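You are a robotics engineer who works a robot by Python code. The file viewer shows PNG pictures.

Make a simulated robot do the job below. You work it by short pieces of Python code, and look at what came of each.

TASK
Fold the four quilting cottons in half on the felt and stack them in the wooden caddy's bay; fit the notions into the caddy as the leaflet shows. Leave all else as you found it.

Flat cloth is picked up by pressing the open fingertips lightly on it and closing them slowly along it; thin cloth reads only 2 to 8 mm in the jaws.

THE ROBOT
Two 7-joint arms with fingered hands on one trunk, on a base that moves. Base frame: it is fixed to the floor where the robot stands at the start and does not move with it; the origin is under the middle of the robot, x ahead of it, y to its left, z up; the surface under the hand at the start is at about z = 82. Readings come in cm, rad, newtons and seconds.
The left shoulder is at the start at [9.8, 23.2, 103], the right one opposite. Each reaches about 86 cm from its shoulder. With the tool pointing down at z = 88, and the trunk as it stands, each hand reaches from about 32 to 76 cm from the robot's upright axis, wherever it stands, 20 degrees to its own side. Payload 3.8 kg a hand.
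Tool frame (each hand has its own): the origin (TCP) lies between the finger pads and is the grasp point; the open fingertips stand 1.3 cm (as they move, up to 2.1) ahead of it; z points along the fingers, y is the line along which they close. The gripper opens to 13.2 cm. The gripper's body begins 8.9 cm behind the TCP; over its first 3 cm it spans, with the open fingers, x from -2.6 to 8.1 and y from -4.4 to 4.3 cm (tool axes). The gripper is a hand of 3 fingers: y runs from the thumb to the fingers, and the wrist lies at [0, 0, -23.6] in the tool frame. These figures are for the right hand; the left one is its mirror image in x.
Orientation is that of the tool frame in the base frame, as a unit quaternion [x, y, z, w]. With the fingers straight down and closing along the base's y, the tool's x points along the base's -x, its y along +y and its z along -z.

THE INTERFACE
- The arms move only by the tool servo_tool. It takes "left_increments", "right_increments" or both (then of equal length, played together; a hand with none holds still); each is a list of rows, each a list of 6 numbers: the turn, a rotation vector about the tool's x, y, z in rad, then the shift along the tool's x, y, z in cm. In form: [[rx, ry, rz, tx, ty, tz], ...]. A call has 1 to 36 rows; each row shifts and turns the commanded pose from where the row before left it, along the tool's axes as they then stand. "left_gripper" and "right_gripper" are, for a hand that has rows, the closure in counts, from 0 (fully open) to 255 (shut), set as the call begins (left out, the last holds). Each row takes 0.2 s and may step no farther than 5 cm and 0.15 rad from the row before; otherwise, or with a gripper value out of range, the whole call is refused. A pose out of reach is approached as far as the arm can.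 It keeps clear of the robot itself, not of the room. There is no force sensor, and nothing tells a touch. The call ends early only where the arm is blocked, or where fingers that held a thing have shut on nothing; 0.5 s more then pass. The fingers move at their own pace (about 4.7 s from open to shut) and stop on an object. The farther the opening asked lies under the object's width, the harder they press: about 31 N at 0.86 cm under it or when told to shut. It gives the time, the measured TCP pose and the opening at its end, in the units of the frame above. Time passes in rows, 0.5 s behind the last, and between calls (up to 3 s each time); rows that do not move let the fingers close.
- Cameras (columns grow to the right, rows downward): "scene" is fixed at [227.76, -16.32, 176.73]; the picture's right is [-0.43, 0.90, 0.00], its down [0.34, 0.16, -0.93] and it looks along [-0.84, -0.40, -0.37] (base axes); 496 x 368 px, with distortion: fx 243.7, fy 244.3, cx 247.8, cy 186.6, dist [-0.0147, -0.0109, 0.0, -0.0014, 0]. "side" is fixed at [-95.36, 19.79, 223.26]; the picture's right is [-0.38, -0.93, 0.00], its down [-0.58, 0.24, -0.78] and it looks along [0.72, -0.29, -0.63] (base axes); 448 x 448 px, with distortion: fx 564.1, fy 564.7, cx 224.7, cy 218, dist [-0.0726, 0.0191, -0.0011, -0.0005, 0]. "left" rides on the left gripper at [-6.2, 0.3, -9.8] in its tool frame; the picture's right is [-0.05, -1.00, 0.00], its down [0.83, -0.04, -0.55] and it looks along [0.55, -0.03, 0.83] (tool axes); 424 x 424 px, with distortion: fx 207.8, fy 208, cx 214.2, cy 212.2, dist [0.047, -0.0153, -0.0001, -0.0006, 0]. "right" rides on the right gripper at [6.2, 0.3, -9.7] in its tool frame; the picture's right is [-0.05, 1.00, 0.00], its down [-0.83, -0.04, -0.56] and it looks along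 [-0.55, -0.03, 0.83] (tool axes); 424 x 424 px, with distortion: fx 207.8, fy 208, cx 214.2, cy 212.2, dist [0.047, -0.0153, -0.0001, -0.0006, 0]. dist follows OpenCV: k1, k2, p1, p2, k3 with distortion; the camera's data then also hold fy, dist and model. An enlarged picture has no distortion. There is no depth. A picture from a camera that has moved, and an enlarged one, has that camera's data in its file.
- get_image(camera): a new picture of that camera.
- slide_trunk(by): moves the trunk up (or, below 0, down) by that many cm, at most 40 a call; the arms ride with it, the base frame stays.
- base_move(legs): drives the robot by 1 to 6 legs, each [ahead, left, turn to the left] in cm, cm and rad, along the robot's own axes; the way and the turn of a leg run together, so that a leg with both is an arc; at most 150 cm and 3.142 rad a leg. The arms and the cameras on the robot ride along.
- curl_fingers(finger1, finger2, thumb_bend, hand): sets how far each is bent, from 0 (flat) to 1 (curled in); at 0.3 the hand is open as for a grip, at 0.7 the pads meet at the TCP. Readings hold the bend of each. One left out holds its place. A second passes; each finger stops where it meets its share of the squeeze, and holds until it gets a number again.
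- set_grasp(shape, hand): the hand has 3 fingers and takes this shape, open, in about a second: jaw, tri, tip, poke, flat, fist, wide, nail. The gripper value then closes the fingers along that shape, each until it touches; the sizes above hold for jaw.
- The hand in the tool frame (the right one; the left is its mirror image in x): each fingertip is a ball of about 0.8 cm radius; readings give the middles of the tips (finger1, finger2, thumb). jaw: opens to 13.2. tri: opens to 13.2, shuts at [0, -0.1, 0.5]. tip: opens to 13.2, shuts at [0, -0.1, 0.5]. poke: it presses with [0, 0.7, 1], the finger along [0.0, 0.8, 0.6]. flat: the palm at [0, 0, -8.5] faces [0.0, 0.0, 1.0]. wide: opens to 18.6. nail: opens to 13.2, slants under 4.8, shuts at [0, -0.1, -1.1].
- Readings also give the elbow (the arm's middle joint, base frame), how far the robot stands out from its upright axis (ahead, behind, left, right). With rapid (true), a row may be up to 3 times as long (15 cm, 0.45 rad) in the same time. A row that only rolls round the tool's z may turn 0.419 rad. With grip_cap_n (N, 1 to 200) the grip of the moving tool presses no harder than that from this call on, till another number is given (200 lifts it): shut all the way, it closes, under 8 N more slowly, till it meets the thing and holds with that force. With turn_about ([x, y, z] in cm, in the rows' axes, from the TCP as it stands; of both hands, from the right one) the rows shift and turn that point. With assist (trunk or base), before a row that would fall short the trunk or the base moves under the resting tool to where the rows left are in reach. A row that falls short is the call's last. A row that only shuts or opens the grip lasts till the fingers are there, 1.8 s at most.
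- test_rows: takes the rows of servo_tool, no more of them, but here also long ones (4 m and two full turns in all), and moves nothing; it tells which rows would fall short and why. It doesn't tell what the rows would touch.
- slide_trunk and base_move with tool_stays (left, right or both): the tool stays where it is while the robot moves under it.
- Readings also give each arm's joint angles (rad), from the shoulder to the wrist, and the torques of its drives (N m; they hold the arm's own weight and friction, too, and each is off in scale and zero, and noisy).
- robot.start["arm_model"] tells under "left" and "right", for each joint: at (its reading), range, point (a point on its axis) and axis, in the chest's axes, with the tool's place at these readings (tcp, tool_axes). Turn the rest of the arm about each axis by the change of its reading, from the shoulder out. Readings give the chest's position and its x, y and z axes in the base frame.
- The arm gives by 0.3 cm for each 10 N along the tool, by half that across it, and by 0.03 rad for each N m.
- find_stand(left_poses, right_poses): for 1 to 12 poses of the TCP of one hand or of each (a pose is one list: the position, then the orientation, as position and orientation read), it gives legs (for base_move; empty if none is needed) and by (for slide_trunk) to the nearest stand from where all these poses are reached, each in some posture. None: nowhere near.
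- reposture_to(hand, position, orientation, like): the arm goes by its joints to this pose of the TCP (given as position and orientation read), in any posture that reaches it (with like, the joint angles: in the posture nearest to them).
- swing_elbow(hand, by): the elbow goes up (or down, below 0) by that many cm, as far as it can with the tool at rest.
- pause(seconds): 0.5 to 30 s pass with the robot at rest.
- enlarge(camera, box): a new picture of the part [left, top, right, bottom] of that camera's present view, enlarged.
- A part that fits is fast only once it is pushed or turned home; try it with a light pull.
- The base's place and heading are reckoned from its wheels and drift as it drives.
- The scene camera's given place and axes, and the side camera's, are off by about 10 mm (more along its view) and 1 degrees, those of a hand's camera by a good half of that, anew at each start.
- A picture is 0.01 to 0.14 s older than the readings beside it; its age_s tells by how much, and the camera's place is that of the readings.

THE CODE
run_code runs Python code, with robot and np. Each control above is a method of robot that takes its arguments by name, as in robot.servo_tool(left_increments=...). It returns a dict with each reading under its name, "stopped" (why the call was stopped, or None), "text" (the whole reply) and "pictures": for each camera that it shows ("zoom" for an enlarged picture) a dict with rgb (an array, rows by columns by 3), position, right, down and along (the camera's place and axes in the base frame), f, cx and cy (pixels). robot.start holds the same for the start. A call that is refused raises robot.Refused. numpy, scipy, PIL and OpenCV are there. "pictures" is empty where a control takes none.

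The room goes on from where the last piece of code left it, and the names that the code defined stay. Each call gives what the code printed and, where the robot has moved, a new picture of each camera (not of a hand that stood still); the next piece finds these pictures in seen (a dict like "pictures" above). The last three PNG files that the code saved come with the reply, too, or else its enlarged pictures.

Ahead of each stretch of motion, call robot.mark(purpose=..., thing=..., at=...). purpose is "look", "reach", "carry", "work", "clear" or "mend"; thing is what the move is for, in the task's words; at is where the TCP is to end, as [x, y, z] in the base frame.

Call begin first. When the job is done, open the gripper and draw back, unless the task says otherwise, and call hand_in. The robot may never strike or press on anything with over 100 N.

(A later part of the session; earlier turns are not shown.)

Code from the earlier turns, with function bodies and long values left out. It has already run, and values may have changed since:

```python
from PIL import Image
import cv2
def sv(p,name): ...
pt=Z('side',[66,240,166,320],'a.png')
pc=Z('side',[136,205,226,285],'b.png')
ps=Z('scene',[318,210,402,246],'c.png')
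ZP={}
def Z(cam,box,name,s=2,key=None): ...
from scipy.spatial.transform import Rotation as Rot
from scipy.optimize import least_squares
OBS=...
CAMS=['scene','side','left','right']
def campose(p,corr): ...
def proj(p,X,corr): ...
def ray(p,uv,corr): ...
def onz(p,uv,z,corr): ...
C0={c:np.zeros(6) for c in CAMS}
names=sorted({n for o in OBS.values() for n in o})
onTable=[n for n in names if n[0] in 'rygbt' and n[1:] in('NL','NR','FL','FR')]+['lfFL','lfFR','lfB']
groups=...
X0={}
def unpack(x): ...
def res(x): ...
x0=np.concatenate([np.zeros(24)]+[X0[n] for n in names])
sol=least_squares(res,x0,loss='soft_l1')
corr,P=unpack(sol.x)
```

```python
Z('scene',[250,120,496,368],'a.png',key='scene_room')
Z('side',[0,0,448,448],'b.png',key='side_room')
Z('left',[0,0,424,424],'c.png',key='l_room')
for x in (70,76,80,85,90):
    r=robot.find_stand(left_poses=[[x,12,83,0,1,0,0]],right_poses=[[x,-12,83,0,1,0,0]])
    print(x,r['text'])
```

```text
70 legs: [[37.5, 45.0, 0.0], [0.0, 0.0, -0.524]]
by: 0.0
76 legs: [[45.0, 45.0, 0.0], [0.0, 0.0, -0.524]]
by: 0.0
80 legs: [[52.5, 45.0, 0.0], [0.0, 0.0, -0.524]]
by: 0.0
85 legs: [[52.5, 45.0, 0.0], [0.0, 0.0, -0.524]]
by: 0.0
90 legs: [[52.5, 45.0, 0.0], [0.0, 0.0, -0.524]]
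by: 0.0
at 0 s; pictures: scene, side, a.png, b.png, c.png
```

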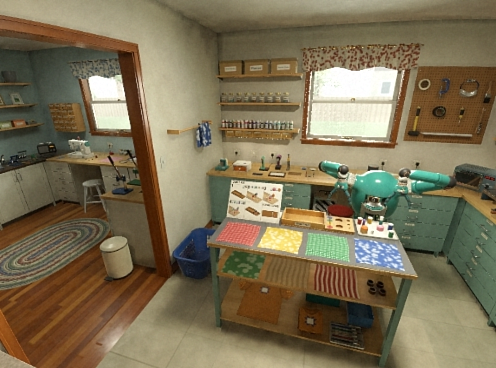

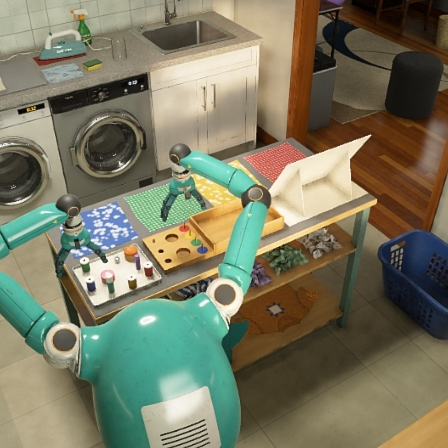

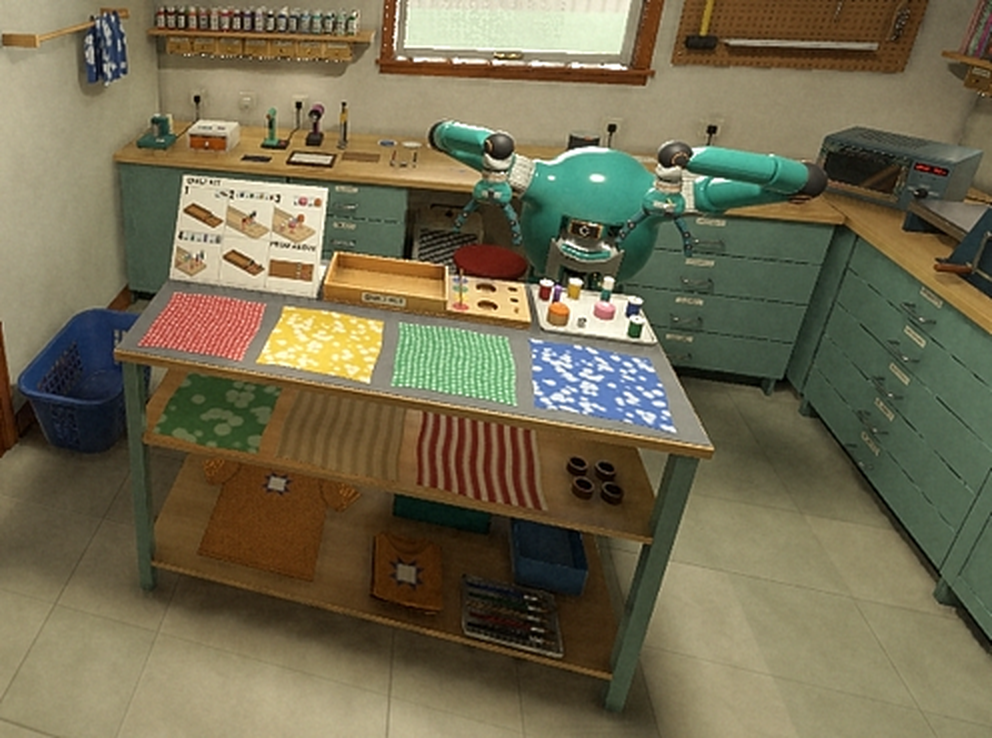

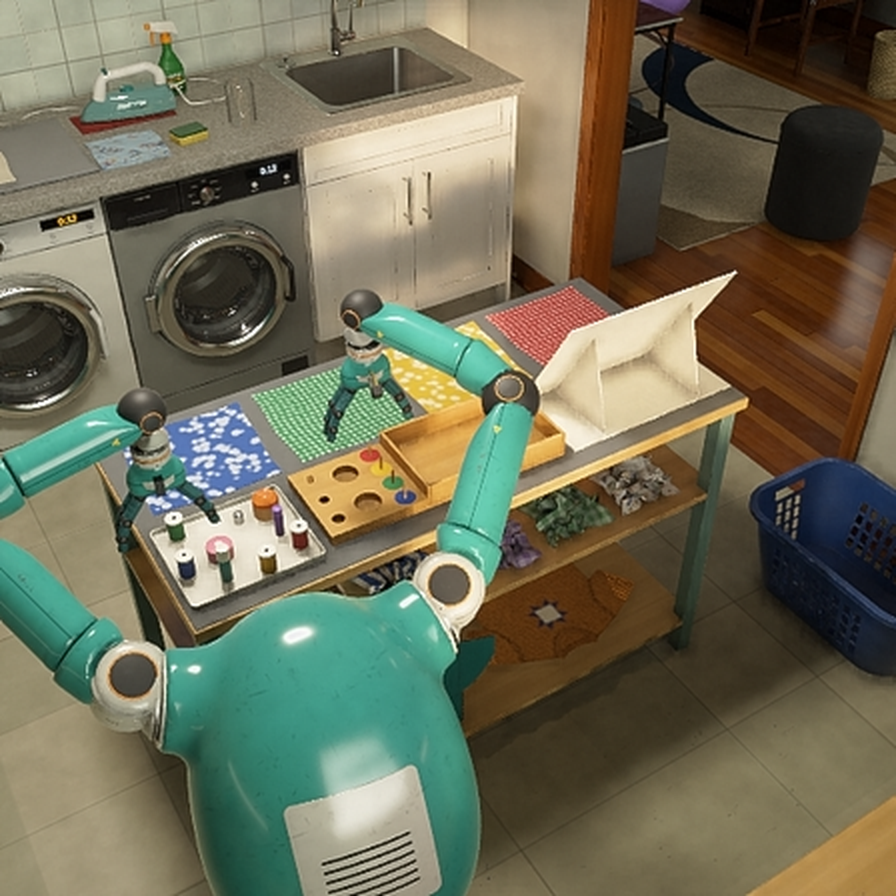

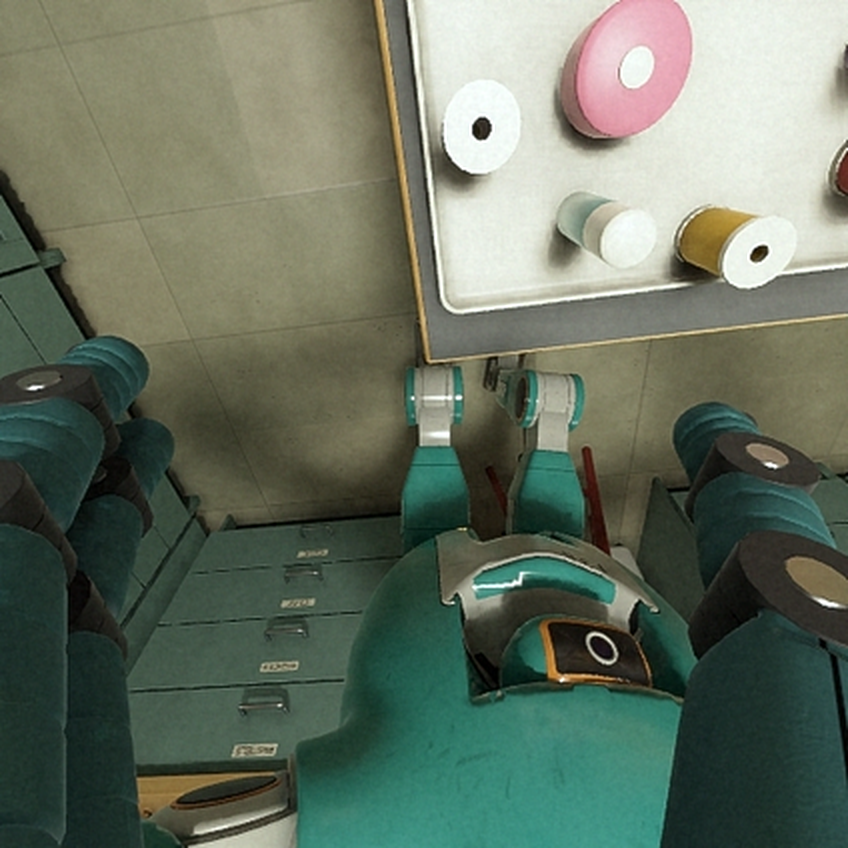

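```python
O=P['tNL'][:2].copy(); eu=P['tFL'][:2]-O; ev=P['tFL'][:2]-P['tFR'][:2]
a1=np.arctan2(eu[1],eu[0]); a2=np.arctan2(ev[1],ev[0])-np.pi/2; print(np.degrees([a1,a2]),np.linalg.norm(eu),np.linalg.norm(ev))
TH=a2; eu=np.array([np.cos(TH),np.sin(TH)]); ev=np.array([-np.sin(TH),np.cos(TH)])
def T(X): 
    X=np.array(X,float); d=X[:2]-O; return np.array([d@eu,d@ev]+list(X[2:]))
def W(u,v,z=None):
    xy=O+u*eu+v*ev; return xy if z is None else np.array([xy[0],xy[1],z])
for n in names: print(n,T(P[n]),end='; ')
print()
print('robot',T([0,0]))
for uv in [(805,415),(938,598),(990,660),(770,392),(690,378),(615,712),(148,588)]: print('scene',uv,T(onz(ZP['scene_room'],uv,0,corr)))
for uv in [(858,232),(990,325),(835,222),(115,160)]: print('scene90',uv,T(onz(ZP['scene_room'],uv,90,corr)))
for uv in [(143,410),(312,378),(510,290),(575,290),(683,648),(760,470),(840,455)]: print('side',uv,T(onz(ZP['side_room'],uv,0,corr)))
for uv in [(0,222),(300,148),(524,88),(760,894),(894,805)]: print('side90',uv,T(onz(ZP['side_room'],uv,90,corr)))
for uv in [(60,262),(200,505),(230,522),(400,515),(490,370)]: print('l',uv,T(onz(ZP['l_room'],uv,0,corr)))
am=robot.start['arm_model']
for h in am:
    pts=np.array(am[h]['point']); print(h,np.linalg.norm(np.diff(pts,axis=0),axis=1), np.linalg.norm(pts[-1]-am[h]['tcp']))
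```

```text
[9.51 9.48] 59.64388966239774 124.99680149955226
bFL [57.05 -5.37 82.12]; bFR [ 55.93 -31.36  82.07]; bNL [31.15 -3.79 82.13]; bNR [ 29.86 -29.71  82.21]; cFL [ 25.54 -28.96  84.54]; cNL [  6.07 -28.66  84.55]; d_b [  8.32 -45.25  84.6 ]; d_g [ 13.13 -45.31  84.57]; d_r [ 22.75 -45.47  84.57]; d_y [ 17.96 -45.39  84.55]; gFL [ 56.64 -34.73  82.11]; gFR [ 56.83 -60.61  82.11]; gNL [ 30.49 -34.44  82.12]; gNR [ 30.72 -60.17  82.13]; glue [ 8.36 -9.1  90.09]; h_g [  9.75 -31.86  84.55]; h_n [ 15.76 -31.95  84.56]; lfB [  4.74 -82.6   82.14]; lfFL [ 23.28 -82.59  82.12]; lfFR [  23.79 -124.58   82.12]; lfTL [  8.95 -82.48 108.49]; lfTR [   9.32 -124.47  108.49]; needle [ 13.71 -21.87  88.95]; p_b [  8.25 -45.23  87.75]; p_g [ 13.21 -45.39  87.74]; p_r [ 22.81 -45.55  87.74]; p_y [ 17.97 -45.46  87.74]; pinc [ 20.06 -22.16  87.47]; rFL [ 56.43 -94.4   82.13]; rFR [  57.08 -120.42   82.11]; rNL [ 30.34 -94.67  82.12]; rNR [  30.93 -120.6    82.12]; sp_b [12.73 -3.58 87.4 ]; sp_g [22.74 -5.39 87.37]; sp_r [  9.   -23.69  87.38]; sp_y [  6.36 -16.32  87.41]; tFL [59.64  0.04 82.12]; tFR [  59.64 -124.96   82.07]; tNL [ 0.    0.   82.03]; tape [ 14.09 -10.28  85.61]; thim [ 20.77 -16.69  84.64]; tpeg [ 21.78 -32.11  86.15]; wFL [ 25.03 -48.98  87.5 ]; wFR [ 25.01 -80.41  87.48]; wNL [  6.07 -48.85  87.53]; wNR [  5.22 -80.07  87.41]; w_p [ 10.86 -38.65  84.57]; w_t [ 20.31 -38.83  84.57]; yFL [ 57.2  -65.37  82.16]; yFR [ 56.49 -91.07  82.14]; yNL [ 31.13 -64.01  82.14]; yNR [ 30.32 -89.95  82.15]; 
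robot [-36.92  -5.99]
scene (805, 415) [-77.78  91.54   0.  ]
scene (938, 598) [ 1.19 91.04  0.  ]
scene (990, 660) [18.62 92.62  0.  ]
scene (770, 392) [-90.14  84.66   0.  ]
scene (690, 378) [-91.99  57.01   0.  ]
scene (615, 712) [57.82 -1.85  0.  ]
scene (148, 588) [  57.15 -122.35    0.  ]
scene90 (858, 232) [-41.93  67.34  90.  ]
scene90 (990, 325) [ 9.52 68.96 90.  ]
scene90 (835, 222) [-48.68  64.57  90.  ]
scene90 (115, 160) [ -48.09 -174.22   90.  ]
side (143, 410) [175.83 -37.46   0.  ]
side (312, 378) [162.67 -93.65   0.  ]
side (510, 290) [ 175.19 -185.06    0.  ]
side (575, 290) [ 161.89 -206.55    0.  ]
side (683, 648) [   2.39 -122.72   -0.  ]
side (760, 470) [  44.62 -190.86    0.  ]
side (840, 455) [  36.69 -217.65    0.  ]
side90 (0, 222) [149.26  -6.53  90.  ]
side90 (300, 148) [149.74 -91.43  90.  ]
side90 (524, 88) [ 153.48 -172.25   90.  ]
side90 (760, 894) [-86.26 -43.07  90.  ]
side90 (894, 805) [-86.43 -67.67  90.  ]
l (60, 262) [-2.2  92.37  0.  ]
l (200, 505) [-85.19  92.01   0.  ]
l (230, 522) [-94.58  84.61   0.  ]
l (400, 515) [-97.6   22.46   0.  ]
l (490, 370) [-43.51 -11.51   0.  ]
left [ 6.9   9.67 22.76  9.97 20.23  5.5 ] 18.12946220934311
right [ 6.9   9.68 22.76  9.97 20.24  5.5 ] 18.136198609410965
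at 0 s; pictures: none, as the robot has not moved
```

```python
Z('right',[130,215,290,335],'a.png')
Z('side',[146,180,186,226],'b.png')
Z('scene',[352,236,410,279],'c.png')
def quat(R): return list(Rot.from_matrix(R).as_quat())
def Rtool(yaw,tilt=0.0):
    # yaw: direction the robot faces (world); tool x -> robot's right, tool y -> toward robot, z down; tilt>0: fingers point away from the robot
    f=np.array([np.cos(yaw),np.sin(yaw),0]); l=np.array([-np.sin(yaw),np.cos(yaw),0]); up=np.array([0,0,1.])
    z=-up*np.cos(tilt)+f*np.sin(tilt); x=-l; y=np.cross(z,x)
    return np.array([x,y,z]).T
def stand_of(r):
    x,y,h=-0.08,-0.16,0.005
    for a,l,t in r['legs']:
        x+=a*np.cos(h)-l*np.sin(h); y+=a*np.sin(h)+l*np.cos(h); h+=t
    return T([x,y]),np.degrees(h-TH)
for vc in (-47.5,-78,-107.5):
  for us in ([55,32],[55,32,20],[55,32,12]):
    q=quat(Rtool(TH+np.pi))
    r=robot.find_stand(left_poses=[list(W(u,vc-9,83))+q for u in us],right_poses=[list(W(u,vc+9,83))+q for u in us])
    print(vc,us,r['text'].replace('\n',' '), stand_of(r) if r.get('legs') is not None else None)
```

```text
-47.5 [55, 32] legs: None by: None None
-47.5 [55, 32, 20] legs: None by: None None
-47.5 [55, 32, 12] legs: None by: None None
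-78 [55, 32] legs: None by: None None
-78 [55, 32, 20] legs: None by: None None
-78 [55, 32, 12] legs: None by: None None
-107.5 [55, 32] legs: None by: None None
-107.5 [55, 32, 20] legs: None by: None None
-107.5 [55, 32, 12] legs: None by: None None
at 0 s; pictures: scene, side, a.png, b.png, c.png
```

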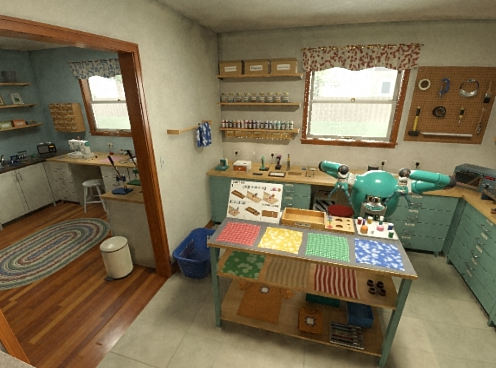

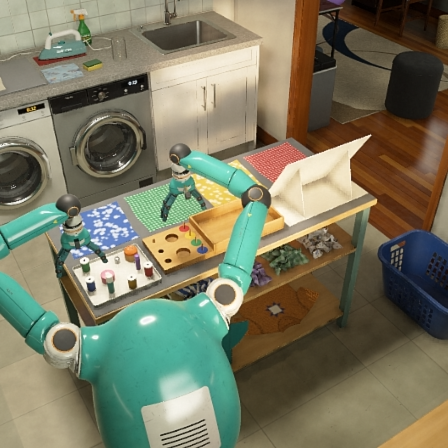

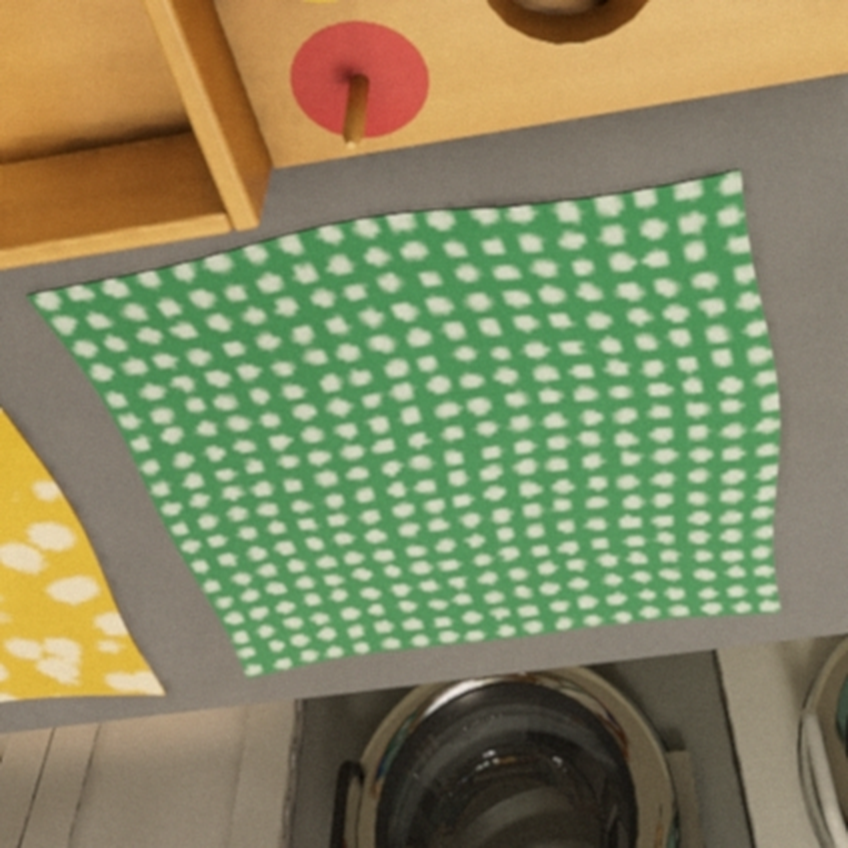

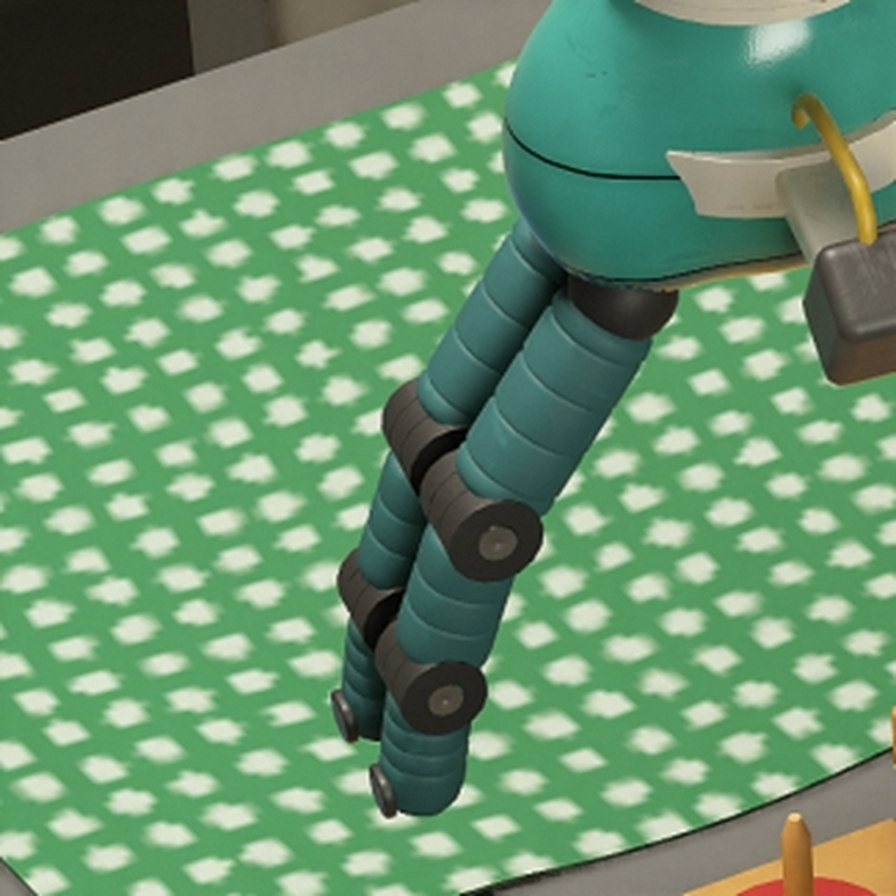

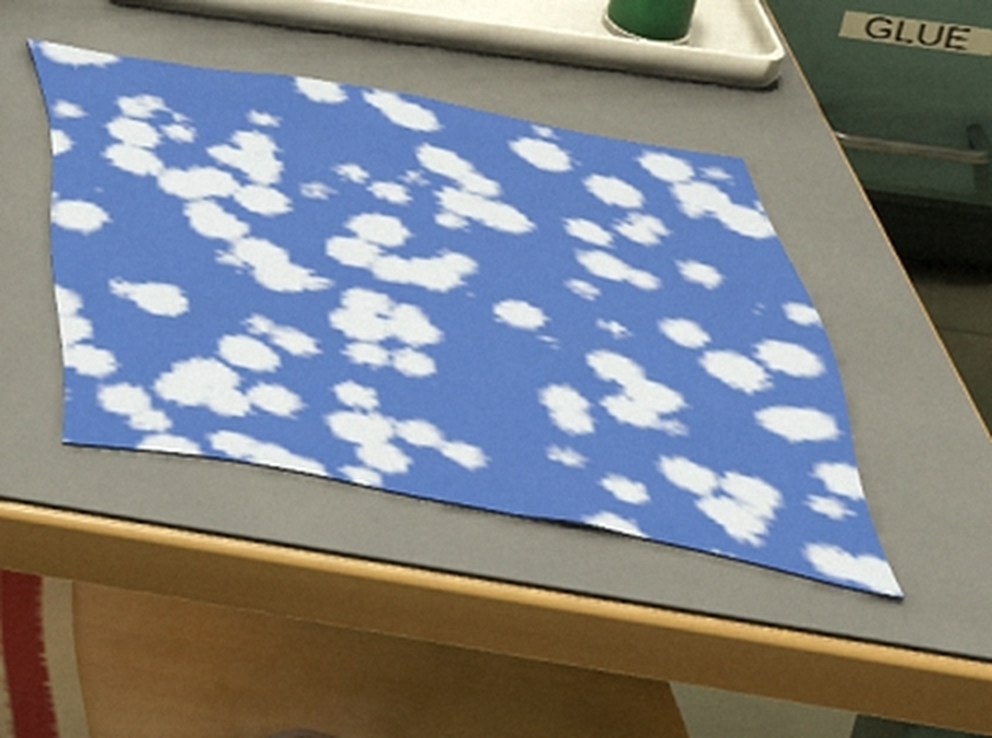

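```python
def sym(p,uvL,uvR):
    t,d1=ray(p,uvL,corr); _,d2=ray(p,uvR,corr)
    out=[]
    for z in np.arange(0,105,0.5):
        a=t+d1*(z-t[2])/d1[2]; b=t+d2*(z-t[2])/d2[2]; out.append((abs(a[1]+b[1]+0.3),a,b))
    return min(out,key=lambda o:o[0])
print('knee',sym(ZP['l_room'],(435,395),(553,400)))
print('knee front',sym(ZP['l_room'],(435,366),(553,371)))
print('chest low',sym(ZP['l_room'],(440,535),(600,560)))
# arm model
def mk(h):
    m=am[h]; return dict(q0=np.array(m['at']),rng=np.array(m['range']),p=np.array(m['point']),a=np.array(m['axis'])/np.linalg.norm(m['axis'],axis=1)[:,None],tcp=np.array(m['tcp']),R=np.array(m['tool_axes']).T)
ARM={h:mk(h) for h in ('left','right')}
def fk(h,q,chest=None):
    m=ARM[h]; R=np.eye(3); t=np.zeros(3); pts=[]
    for i in range(7):
        pts.append(R@m['p'][i]+t)
        Ri=Rot.from_rotvec(m['a'][i]*(q[i]-m['q0'][i])).as_matrix()
        t=R@(m['p'][i]-Ri@m['p'][i])+t; R=R@Ri
    cp,cR=chest
    return cR@(R@m['tcp']+t)+cp, cR@R@m['R'], np.array(pts)@cR.T+cp
CH0=(np.array(robot.start['chest position']),np.array(robot.start['chest axes']).T)
for h in ARM: print(fk(h,ARM[h]['q0'],CH0))
def ik(h,pos,R,q0,chest=CH0):
    rg=ARM[h]['rng']
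    def f(q):
        p,Rr,_=fk(h,q,chest); return np.concatenate([p-pos,30*Rot.from_matrix(Rr@R.T).as_rotvec(),0.05*(q-q0)])
    s=least_squares(f,np.clip(q0,rg[:,0]+.03,rg[:,1]-.03),bounds=(rg[:,0]+.02,rg[:,1]-.02))
    return s.x,np.linalg.norm(s.fun[:6])
for tilt in (0,20,40):
  for x in (28,34,45,55,65,70,75,80,85):
    o=[]
    for h,y in (('left',10),('right',-10)):
        q,e=ik(h,np.array([x,y,83.5]),Rtool(0,np.radians(tilt)),ARM[h]['q0']); o.append((q,round(e,2)))
    print(tilt,x,o[0][0],o[0][1],o[1][1])
```

```text
knee (np.float64(0.019604660422550768), array([11.12, 10.13, 44.5 ]), array([ 11.24, -10.41,  44.5 ]))
knee front (np.float64(0.04419259425643246), array([14.69, 10.32, 40.5 ]), array([ 14.83, -10.58,  40.5 ]))
chest low (np.float64(0.02286894024733782), array([10.16,  9.61, 75.  ]), array([ 6.94, -9.89, 75.  ]))
(array([42.26, 12.35, 99.79]), array([[-1., -0., -0.],
       [-0.,  1.,  0.],
       [ 0.,  0., -1.]]), array([[  6.96,  17.38, 100.51],
       [  9.78,  23.17, 102.99],
       [ 16.2 ,  28.97, 107.32],
       [ 32.71,  40.14, 118.3 ],
       [ 37.43,  31.78, 121.  ],
       [ 42.38,  12.31, 123.43],
       [ 42.35,  12.32, 117.92]]))
(array([ 54.64, -26.34, 101.43]), array([[-1.  ,  0.  , -0.01],
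       [ 0.  ,  1.  , -0.  ],
       [ 0.01, -0.  , -1.  ]]), array([[  6.96, -17.4 , 100.51],
       [  9.68, -23.16, 103.16],
       [ 15.29, -29.58, 107.74],
       [ 30.44, -42.48, 118.78],
       [ 39.23, -38.79, 121.71],
       [ 54.8 , -26.29, 125.06],
       [ 54.76, -26.3 , 119.57]]))
0 28 [ 2.95  0.95 -2.11  2.49 -1.11  0.87  1.7 ] 1.89 1.65
0 34 [ 2.46  1.14 -1.65  2.41 -1.31  1.27  1.72] 0.0 0.0
0 45 [ 2.41  1.09 -1.7   2.03 -1.28  1.31  1.37] 0.0 0.0
0 55 [ 2.37  0.97 -1.72  1.61 -1.24  1.35  1.08] 0.0 0.0
0 65 [ 2.31  0.74 -1.71  1.04 -1.19  1.45  0.74] 0.0 0.0
0 70 [ 2.26  0.49 -1.67  0.47 -1.2   1.56  0.45] 0.0 0.0
0 75 [ 2.23  0.37 -1.59  0.19 -1.3   1.55  0.3 ] 3.34 3.34
0 80 [ 2.21  0.38 -1.56  0.19 -1.34  1.47  0.28] 7.19 7.19
0 85 [ 2.2   0.39 -1.53  0.19 -1.37  1.38  0.27] 11.05 11.05
20 28 [ 2.95  0.73 -1.94  2.49 -1.37  1.01  2.15] 6.68 6.55
20 34 [ 2.95  0.87 -2.11  2.49 -1.52  0.94  2.03] 3.34 3.25
20 45 [ 2.22  1.12 -1.45  2.32 -1.74  1.46  1.72] 0.0 0.0
20 55 [ 2.23  1.07 -1.52  1.96 -1.73  1.35  1.42] 0.0 0.0
20 65 [ 2.26  0.93 -1.61  1.53 -1.63  1.24  1.12] 0.0 0.0
20 70 [ 2.28  0.83 -1.66  1.25 -1.54  1.2   0.94] 0.0 0.0
20 75 [ 2.27  0.67 -1.7   0.89 -1.43  1.18  0.72] 0.0 0.0
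20 80 [ 2.21  0.36 -1.58  0.19 -1.41  1.25  0.32] 0.92 0.92
20 85 [ 2.19  0.37 -1.59  0.19 -1.41  1.15  0.31] 4.85 4.85
40 28 [ 2.95  0.24 -1.78  2.49 -1.56  1.34  2.81] 9.31 9.33
40 34 [ 2.95  0.5  -2.03  2.49 -1.77  1.17  2.57] 7.41 7.4
40 45 [ 2.95  0.76 -2.34  2.49 -2.17  0.99  2.44] 0.91 0.9
40 55 [ 1.96  1.07 -1.3   2.23 -2.25  1.55  1.63] 0.0 0.0
40 65 [ 2.01  1.   -1.36  1.85 -2.22  1.33  1.41] 0.0 0.0
40 70 [ 2.05  0.94 -1.4   1.63 -2.17  1.22  1.3 ] 0.0 0.0
40 75 [ 2.1   0.86 -1.48  1.38 -2.09  1.1   1.17] 0.0 0.0
40 80 [ 2.16  0.73 -1.59  1.07 -1.92  0.97  1.  ] 0.0 0.0
40 85 [ 2.19  0.5  -1.75  0.55 -1.57  0.85  0.66] 0.0 0.0
at 0 s; pictures: none, as the robot has not moved
```

```python
from scipy import ndimage as ndi
def rect(p,u0,u1,v0,v1,z,ppc=20,corr_=None,Dl=None):
    # top view as seen from the table's cloth side: columns v rising, rows u rising
    c=corr if corr_ is None else corr_
    us=np.arange(u0,u1,1/ppc); vs=np.arange(v0,v1,1/ppc)
    V,U=np.meshgrid(vs,us); XY=O+U[...,None]*eu+V[...,None]*ev
    X=np.concatenate([XY,np.full(U.shape+(1,),z)],-1).reshape(-1,3)
    q=dict(p); q['s']=1
    uv=proj(q,X,c).reshape(U.shape+(2,)).astype(np.float32)
    return cv2.remap(p['rgb'],uv[...,0],uv[...,1],cv2.INTER_CUBIC)
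pa=Z('side',[66,192,146,272],'a.png')
pb=Z('scene',[345,228,425,288],'a.png')
a=rect(pa,27,60,-35,-1,82.15,28); b=rect(pb,27,60,-35,-1,82.15,28)
Image.fromarray(a).save('a.png'); Image.fromarray(b).save('b.png')
pc2=Z('scene',[276,200,336,244],'c.png',key='scene_bay')
```

```text
at 0 s; pictures: a.png, b.png, c.png
```

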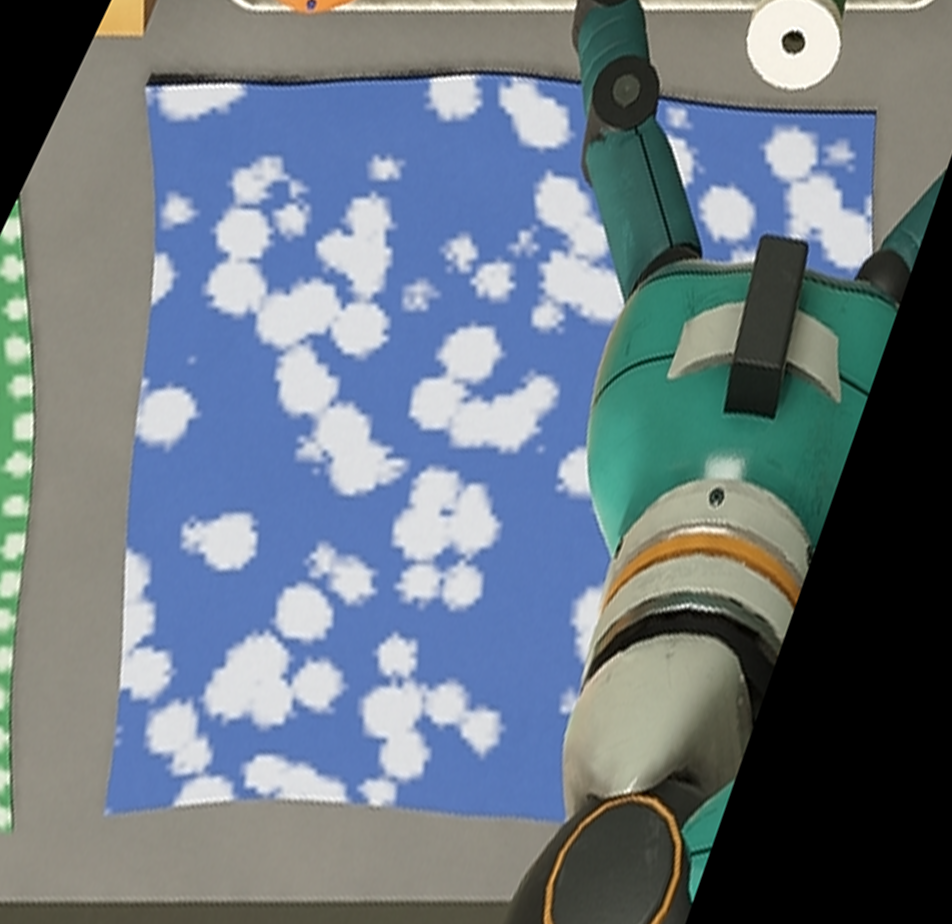

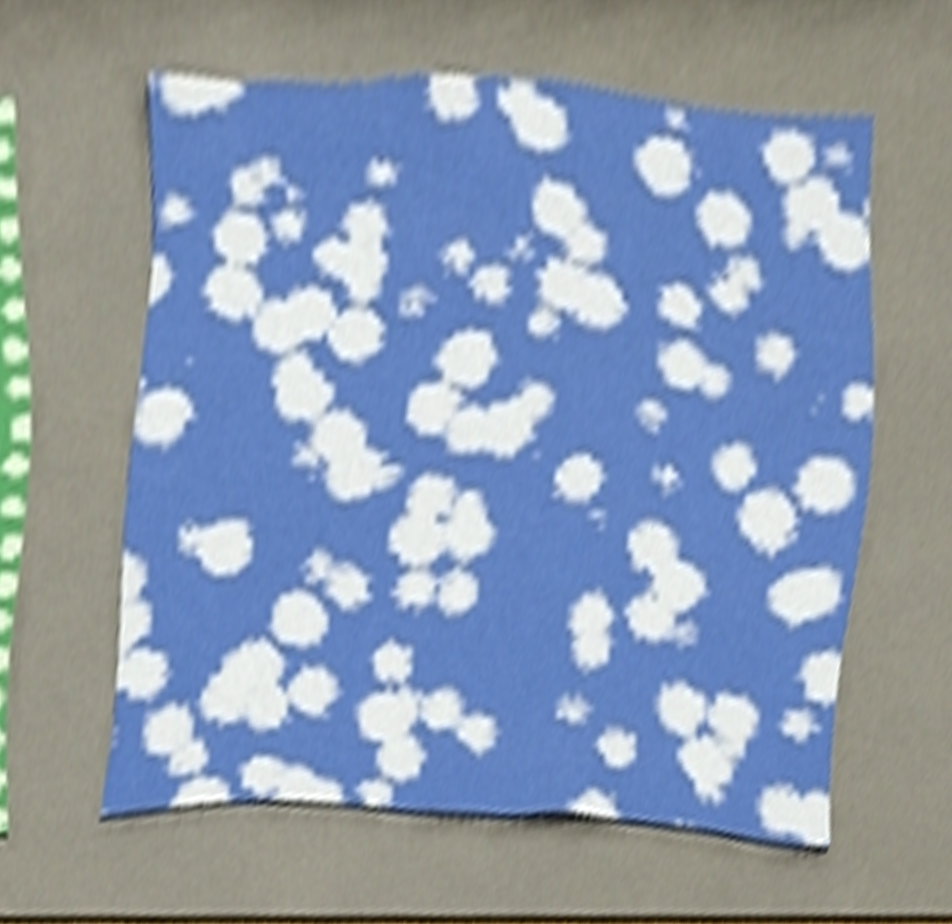

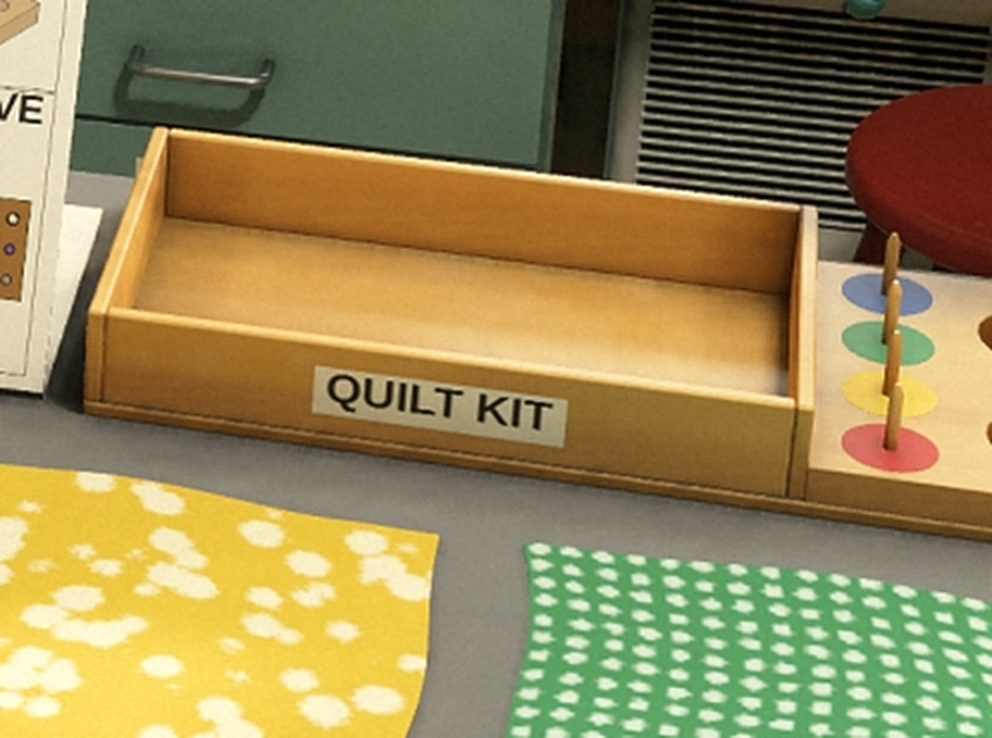

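```python
def projraw(p,X,c):
    R,t=campose(p,c); q=(np.atleast_2d(X)-t)@R
    x=q[:,0]/q[:,2]; y=q[:,1]/q[:,2]; r2=x*x+y*y
    k1,k2,p1,p2,k3=p.get('dist',np.zeros(5))
    k=1+k1*r2+k2*r2*r2+k3*r2**3
    xd=x*k+2*p1*x*y+p2*(r2+2*x*x); yd=y*k+p1*(r2+2*y*y)+2*p2*x*y
    uv=np.stack([p['f']*xd+p['cx'],p.get('fy',p['f'])*yd+p['cy']],1)
    uv[(q[:,2]<0)|(r2>2.4)]=-100
    return uv
def rectraw(p,u0,u1,v0,v1,z,ppc,c=None):
    c=corr if c is None else c
    us=np.arange(u0,u1,1/ppc); vs=np.arange(v0,v1,1/ppc)
    V,U=np.meshgrid(vs,us); XY=O+U[...,None]*eu+V[...,None]*ev
    X=np.concatenate([XY,np.full(U.shape+(1,),z)],-1).reshape(-1,3)
    uv=projraw(p,X,c).reshape(U.shape+(2,)).astype(np.float32)
    return cv2.remap(p['rgb'],uv[...,0],uv[...,1],cv2.INTER_CUBIC)
ims=[]
for c in ('scene','side','left','right'):
    p=dict(robot.start['pictures'][c]); p['cam']=c
    im=rectraw(p,-100,180,-160,120,0,1.7).copy()
    f=lambda u,v:(int((v+160)*1.7),int((u+100)*1.7))
    cv2.rectangle(im,f(0,-125),f(59.6,0),(255,0,0),1)
    for a in np.linspace(0.16,np.pi,8): cv2.circle(im,f(27.3-65*np.cos(a),-16.4+65*np.sin(a)),int(29*1.7),(0,255,255),1)
    ims.append(im)
Image.fromarray(np.vstack([np.hstack(ims[:2]),np.hstack(ims[2:])])).save('a.png')
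p=ZP['scene_bay']
for n,uv,z in (('inNR',(169,134),87.5),('inNL',(801,210),87.5),('inFL',(796,399),87.5),('inFR',(110,307),87.5),('oFL',(815,411),87.5),('oFR',(88,313),87.5),('floorNR',(166,214),82.7),('floorNL',(790,294),82.7)):
    print(n,T(onz(p,uv,z,corr)))
```

```text
inNR [  6.06 -79.27  87.5 ]
inNL [  6.42 -49.33  87.5 ]
inFL [ 24.65 -49.66  87.5 ]
inFR [ 24.19 -79.53  87.5 ]
oFL [ 25.48 -48.88  87.5 ]
oFR [ 24.99 -80.41  87.5 ]
floorNR [  5.36 -79.28  82.7 ]
floorNL [  5.88 -49.34  82.7 ]
at 0 s; pictures: a.png
```

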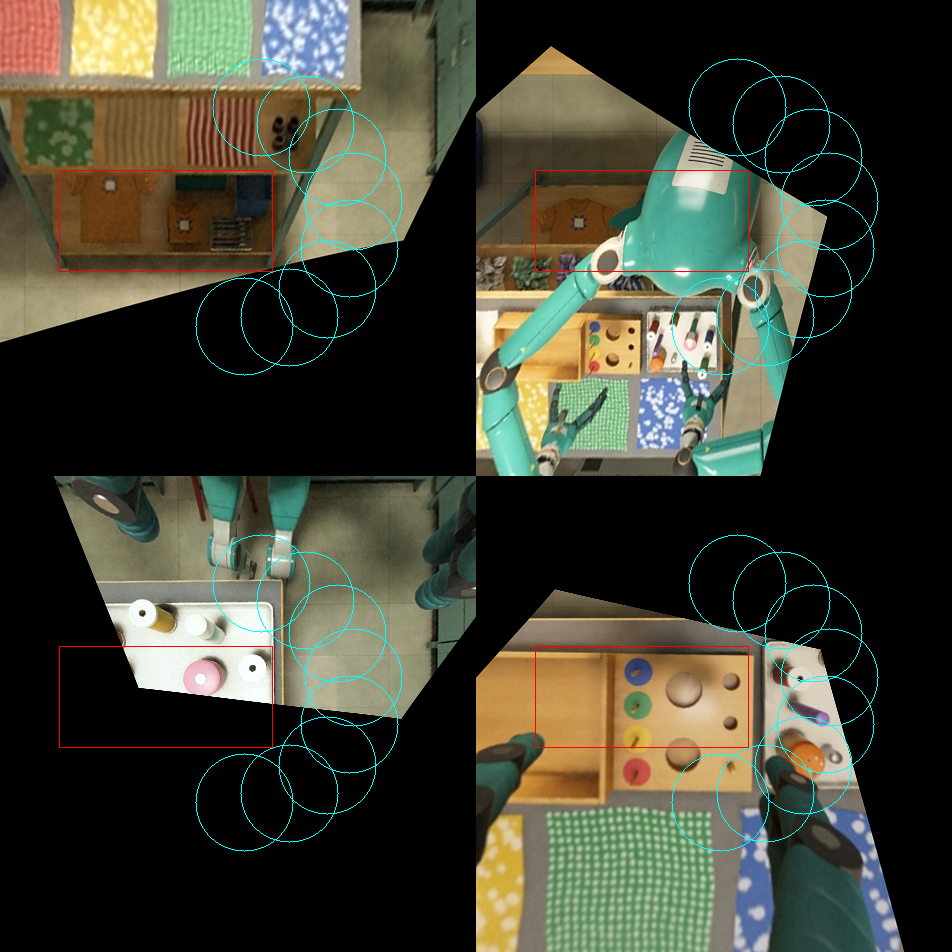

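```python
S=dict(robot.start)
LOG=[]
def upd(r):
    global S
    S={**S,**{k:v for k,v in r.items() if k not in('pictures',)}}; LOG.append({k:v for k,v in r.items() if k not in('pictures','text')})
    return r
robot.mark(purpose='reach',thing='blue quilting cotton',at=list(map(float,W(43.5,-17.5,90))))
r=upd(robot.base_move(legs=[[0,112.9,-1.75]]))
print(r['text'])
x,y,h=S['robot x, y, heading']; print(T([x,y]),np.degrees(h-TH))
```

```text
time: 10.1
left_position: [83.36, 21.2, 99.79]
left_orientation: [0.739, 0.674, 0.003, -0.001]
left_grip_width: 13.19
left_shape: jaw
left_bend: [0.3, 0.3, 0.3]
left_fingertips: [[-1.2, 7.43, 0.56], [1.21, 7.4, 0.5], [-0.05, -7.46, 0.42]]
left_joint angles: [2.573, 1.208, -1.41, 1.941, -1.009, 1.695, -0.248]
left_joint torques: [11.46, 0.35, 5.25, -4.14, 0.09, 0.1, 0.09]
left_elbow: [111.9, 28.2, 118.29]
right_position: [43.72, 12.38, 101.41]
right_orientation: [0.739, 0.674, 0.002, -0.003]
right_grip_width: 13.19
right_shape: jaw
right_bend: [0.3, 0.3, 0.3]
right_fingertips: [[1.19, 7.42, 0.41], [-1.17, 7.42, 0.46], [0.02, -7.54, 0.35]]
right_joint angles: [2.67, 1.302, -1.761, 1.456, -1.086, 1.744, 2.25]
right_joint torques: [11.57, -1.88, 6.18, -1.97, 0.09, 0.03, 0.07]
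right_elbow: [29.9, 37.9, 118.8]
trunk travel left (down, up): [-31.5, 16.7]
robot x, y, heading: [75.45, 63.98, -1.661]
stands out: [60.0, 29.0, 46.0, 50.0]
chest position: [74.42, 59.18, 101.58]
chest axes: [[-0.0768, -0.8483, -0.5239], [0.9959, -0.0904, 0.0003], [-0.0476, -0.5218, 0.8518]]
cut short: leg 1
[48.03 44.7 ] -104.64460545993045
at 10 s; pictures: scene, right, left, side
```

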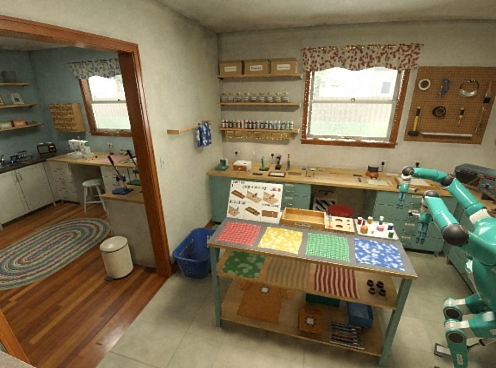

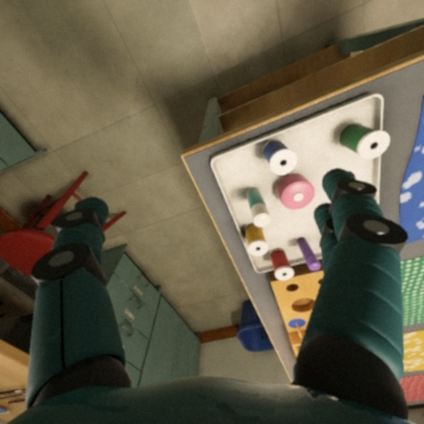

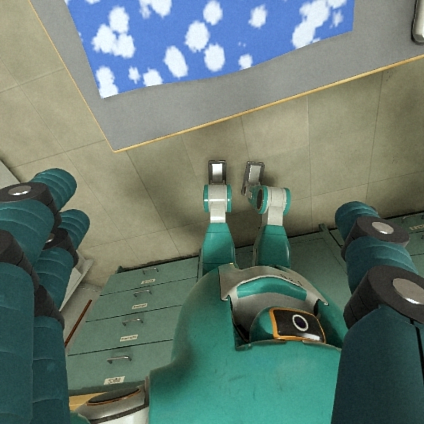

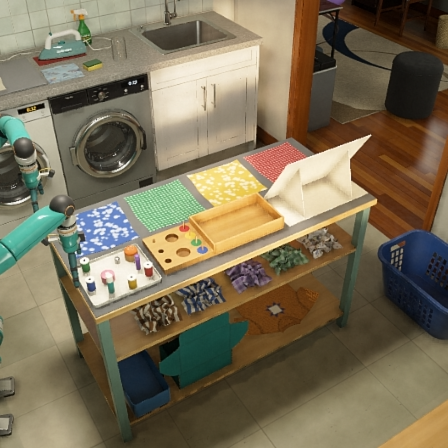

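```python
print(r['stopped'])
Z('left',[0,0,424,424],'a.png',key='l1')
Z('right',[130,40,424,334],'b.png',key='r1')
Z('side',[185,175,300,290],'c.png',key='side_bay1')
for uv in [(0,335),(35,355),(185,520),(150,600),(180,605),(238,533)]: print(uv,T(onz(ZP['l1'],uv,0,corr)))
print(T(onz(ZP['l1'],(230,300),82.1,corr)))
REF={}
for k,cam,box in (('s_blue','side',[66,192,146,272]),('s_green','side',[118,165,208,255]),('s_yel','side',[182,140,272,230]),('s_red','side',[236,125,316,205]),('s_tray','side',[68,236,166,334]),('s_cad','side',[138,205,222,289]),('c_all','scene',[200,190,430,300])):
    p=dict(robot.enlarge(camera=cam,box=box)['pictures']['zoom']); p['s']=2; p['cam']=cam; REF[k]=p
Z('left',[0,0,424,424],'a.png',key='l1');Z('right',[130,40,424,334],'b.png',key='r1');Z('side',[185,175,300,290],'c.png',key='side_bay1');
```

```text
None
(0, 335) [171.59  15.14   0.  ]
(35, 355) [166.39  22.23   0.  ]
(185, 520) [158.86  90.36   0.  ]
(150, 600) [198.95 131.99   0.  ]
(180, 605) [188.09 137.75   0.  ]
(238, 533) [142.91 100.51   0.  ]
[61.71  1.13 82.1 ]
at 10 s; pictures: a.png, b.png, c.png
```

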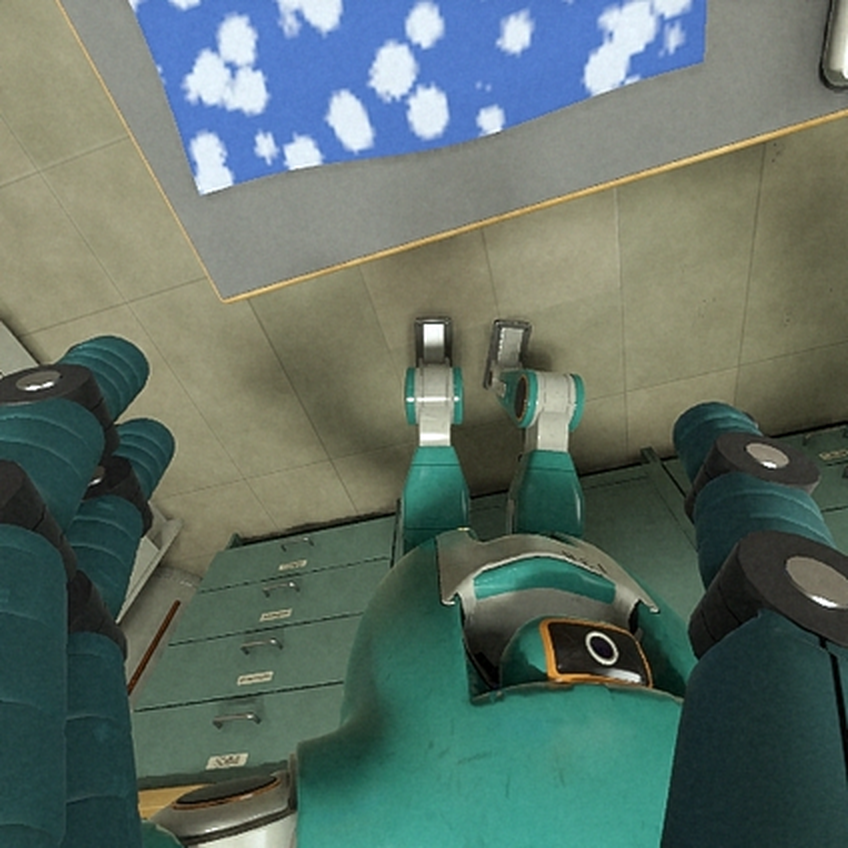

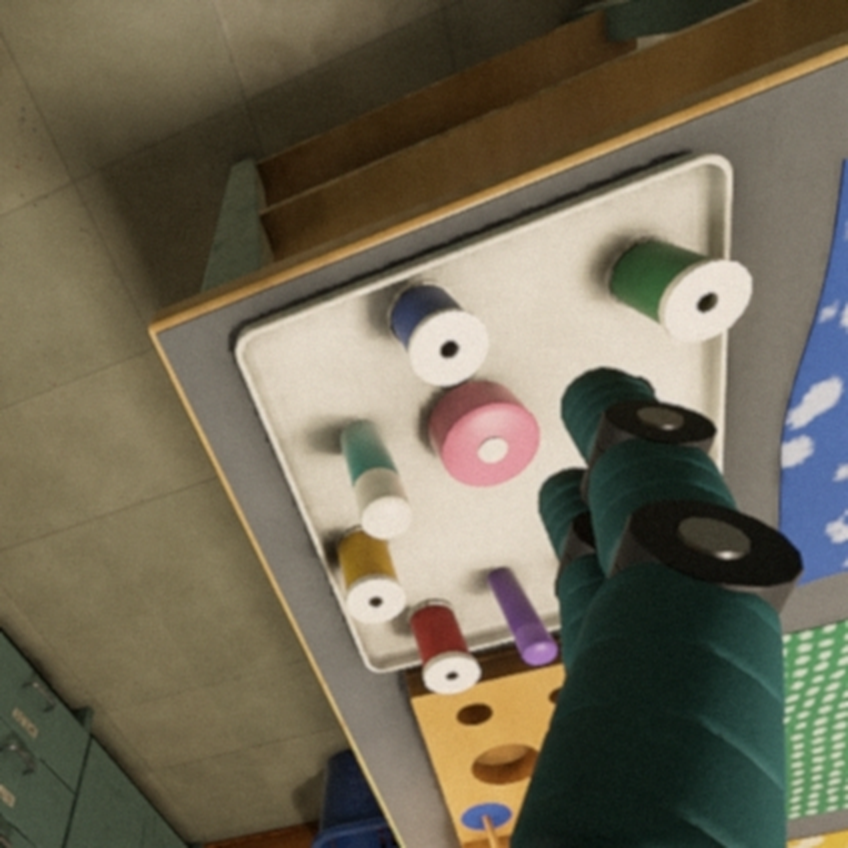

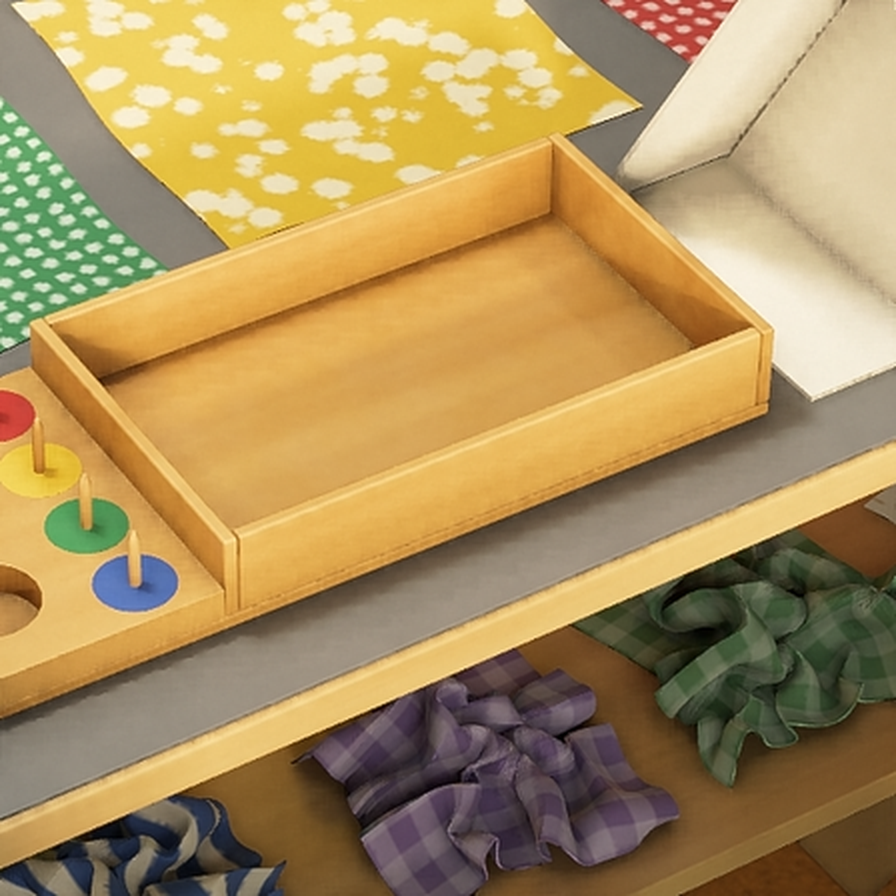

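```python
def Rz(a): return Rot.from_rotvec([0,0,a]).as_matrix()
DL=np.zeros(4)   # true = Rz(a)(rep - C0p) + C0p + (dx,dy,dz)
PIV=np.array([75,-40,0.])
def r2t(X,D=None):
    D=DL if D is None else D; return (np.array(X,float)-PIV)@Rz(D[2]).T+PIV+np.array([D[0],D[1],D[3]])
def t2r(X,D=None):
    D=DL if D is None else D; return (np.array(X,float)-PIV-np.array([D[0],D[1],D[3]]))@Rz(D[2])+PIV
def tp(p,D=None):
    D=DL if D is None else D
    q=dict(p)
    if p['cam'] in('left','right'):
        q['position']=r2t(p['position'],D)
        for k in('right','down','along'): q[k]=Rz(D[2])@np.array(p[k])
    return q
def localize(obs):
    def f(d):
        D=np.array([d[0],d[1],d[2],0]); r=[]
        for k,o in obs.items():
            for n,uv in o.items(): r+=list(proj(tp(ZP[k],D),P[n],corr)-uv)
        return np.array(r)
    s=least_squares(f,DL[:3]); print('res',s.fun.round(1)); return np.array([*s.x,0])
OBS1={'l1':dict(tFL=(228,299),bFL=(200,195),bNL=(704,62)),'r1':dict(sp_b=(449,348),sp_g=(707,301),sp_y=(376,602),sp_r=(452,676),tape=(492,449),glue=(386,519),h_g=(474,713),tNL=(157,333))}
DL=localize(OBS1); print(DL,np.degrees(DL[2]))
def base_true():
    x,y,h=S['robot x, y, heading']; X=T(r2t([x,y,0])); return X[0],X[1],h+DL[2]-TH
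print(base_true())
def after(pose,leg):
    u,v,h=pose; a,l,t=leg
    if abs(t)<1e-6: A,B=1,0
    else: A,B=np.sin(t)/t,(1-np.cos(t))/t
    da,dl=A*a-B*l,B*a+A*l
    return u+da*np.cos(h)-dl*np.sin(h),v+da*np.sin(h)+dl*np.cos(h),h+t
def leg_to(pose,goal):
    u,v,h=pose; t=(goal[2]-h+np.pi)%(2*np.pi)-np.pi
    du,dv=goal[0]-u,goal[1]-v; da,dl=du*np.cos(h)+dv*np.sin(h),-du*np.sin(h)+dv*np.cos(h)
    A,B=(1,0) if abs(t)<1e-6 else (np.sin(t)/t,(1-np.cos(t))/t)
    a,l=np.linalg.solve([[A,-B],[B,A]],[da,dl]); return [float(a),float(l),float(t)]
l1=leg_to(base_true(),(89,-14,-np.pi)); print(l1)
for s in np.linspace(0,1,6):
    q=after(base_true(),np.array(l1)*s); print(np.round(q,2),np.hypot(q[0]-59.6,q[1]))
```

```text
res [-8.5 -1.5  9.3 -3.6  2.   1.6 -1.4  0.1  1.3 -1.8  1.8 -0.5  1.2 -1.4  1.  -0.5  4.1 -0.8  1.8  0.3 -6.4  3.6]
[-6.47  0.29 -0.06  0.  ] -3.67775007626561
(np.float64(48.23628505091357), np.float64(44.71334415095609), np.float64(-1.8905817576225288))
[1.4222142402361486, 76.34645481694758, -1.2510108959672643]
[48.24 44.71 -1.89] 46.134771730289614
[61.86 37.9  -2.14] 37.97055358017622
[73.38 27.93 -2.39] 31.143855248499428
[82.06 15.42 -2.64] 27.245741073311503
[87.38  1.15 -2.89] 27.804845325394435
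[ 89.   -14.    -3.14] 32.56316937891642
at 10 s; pictures: none, as the robot has not moved
```

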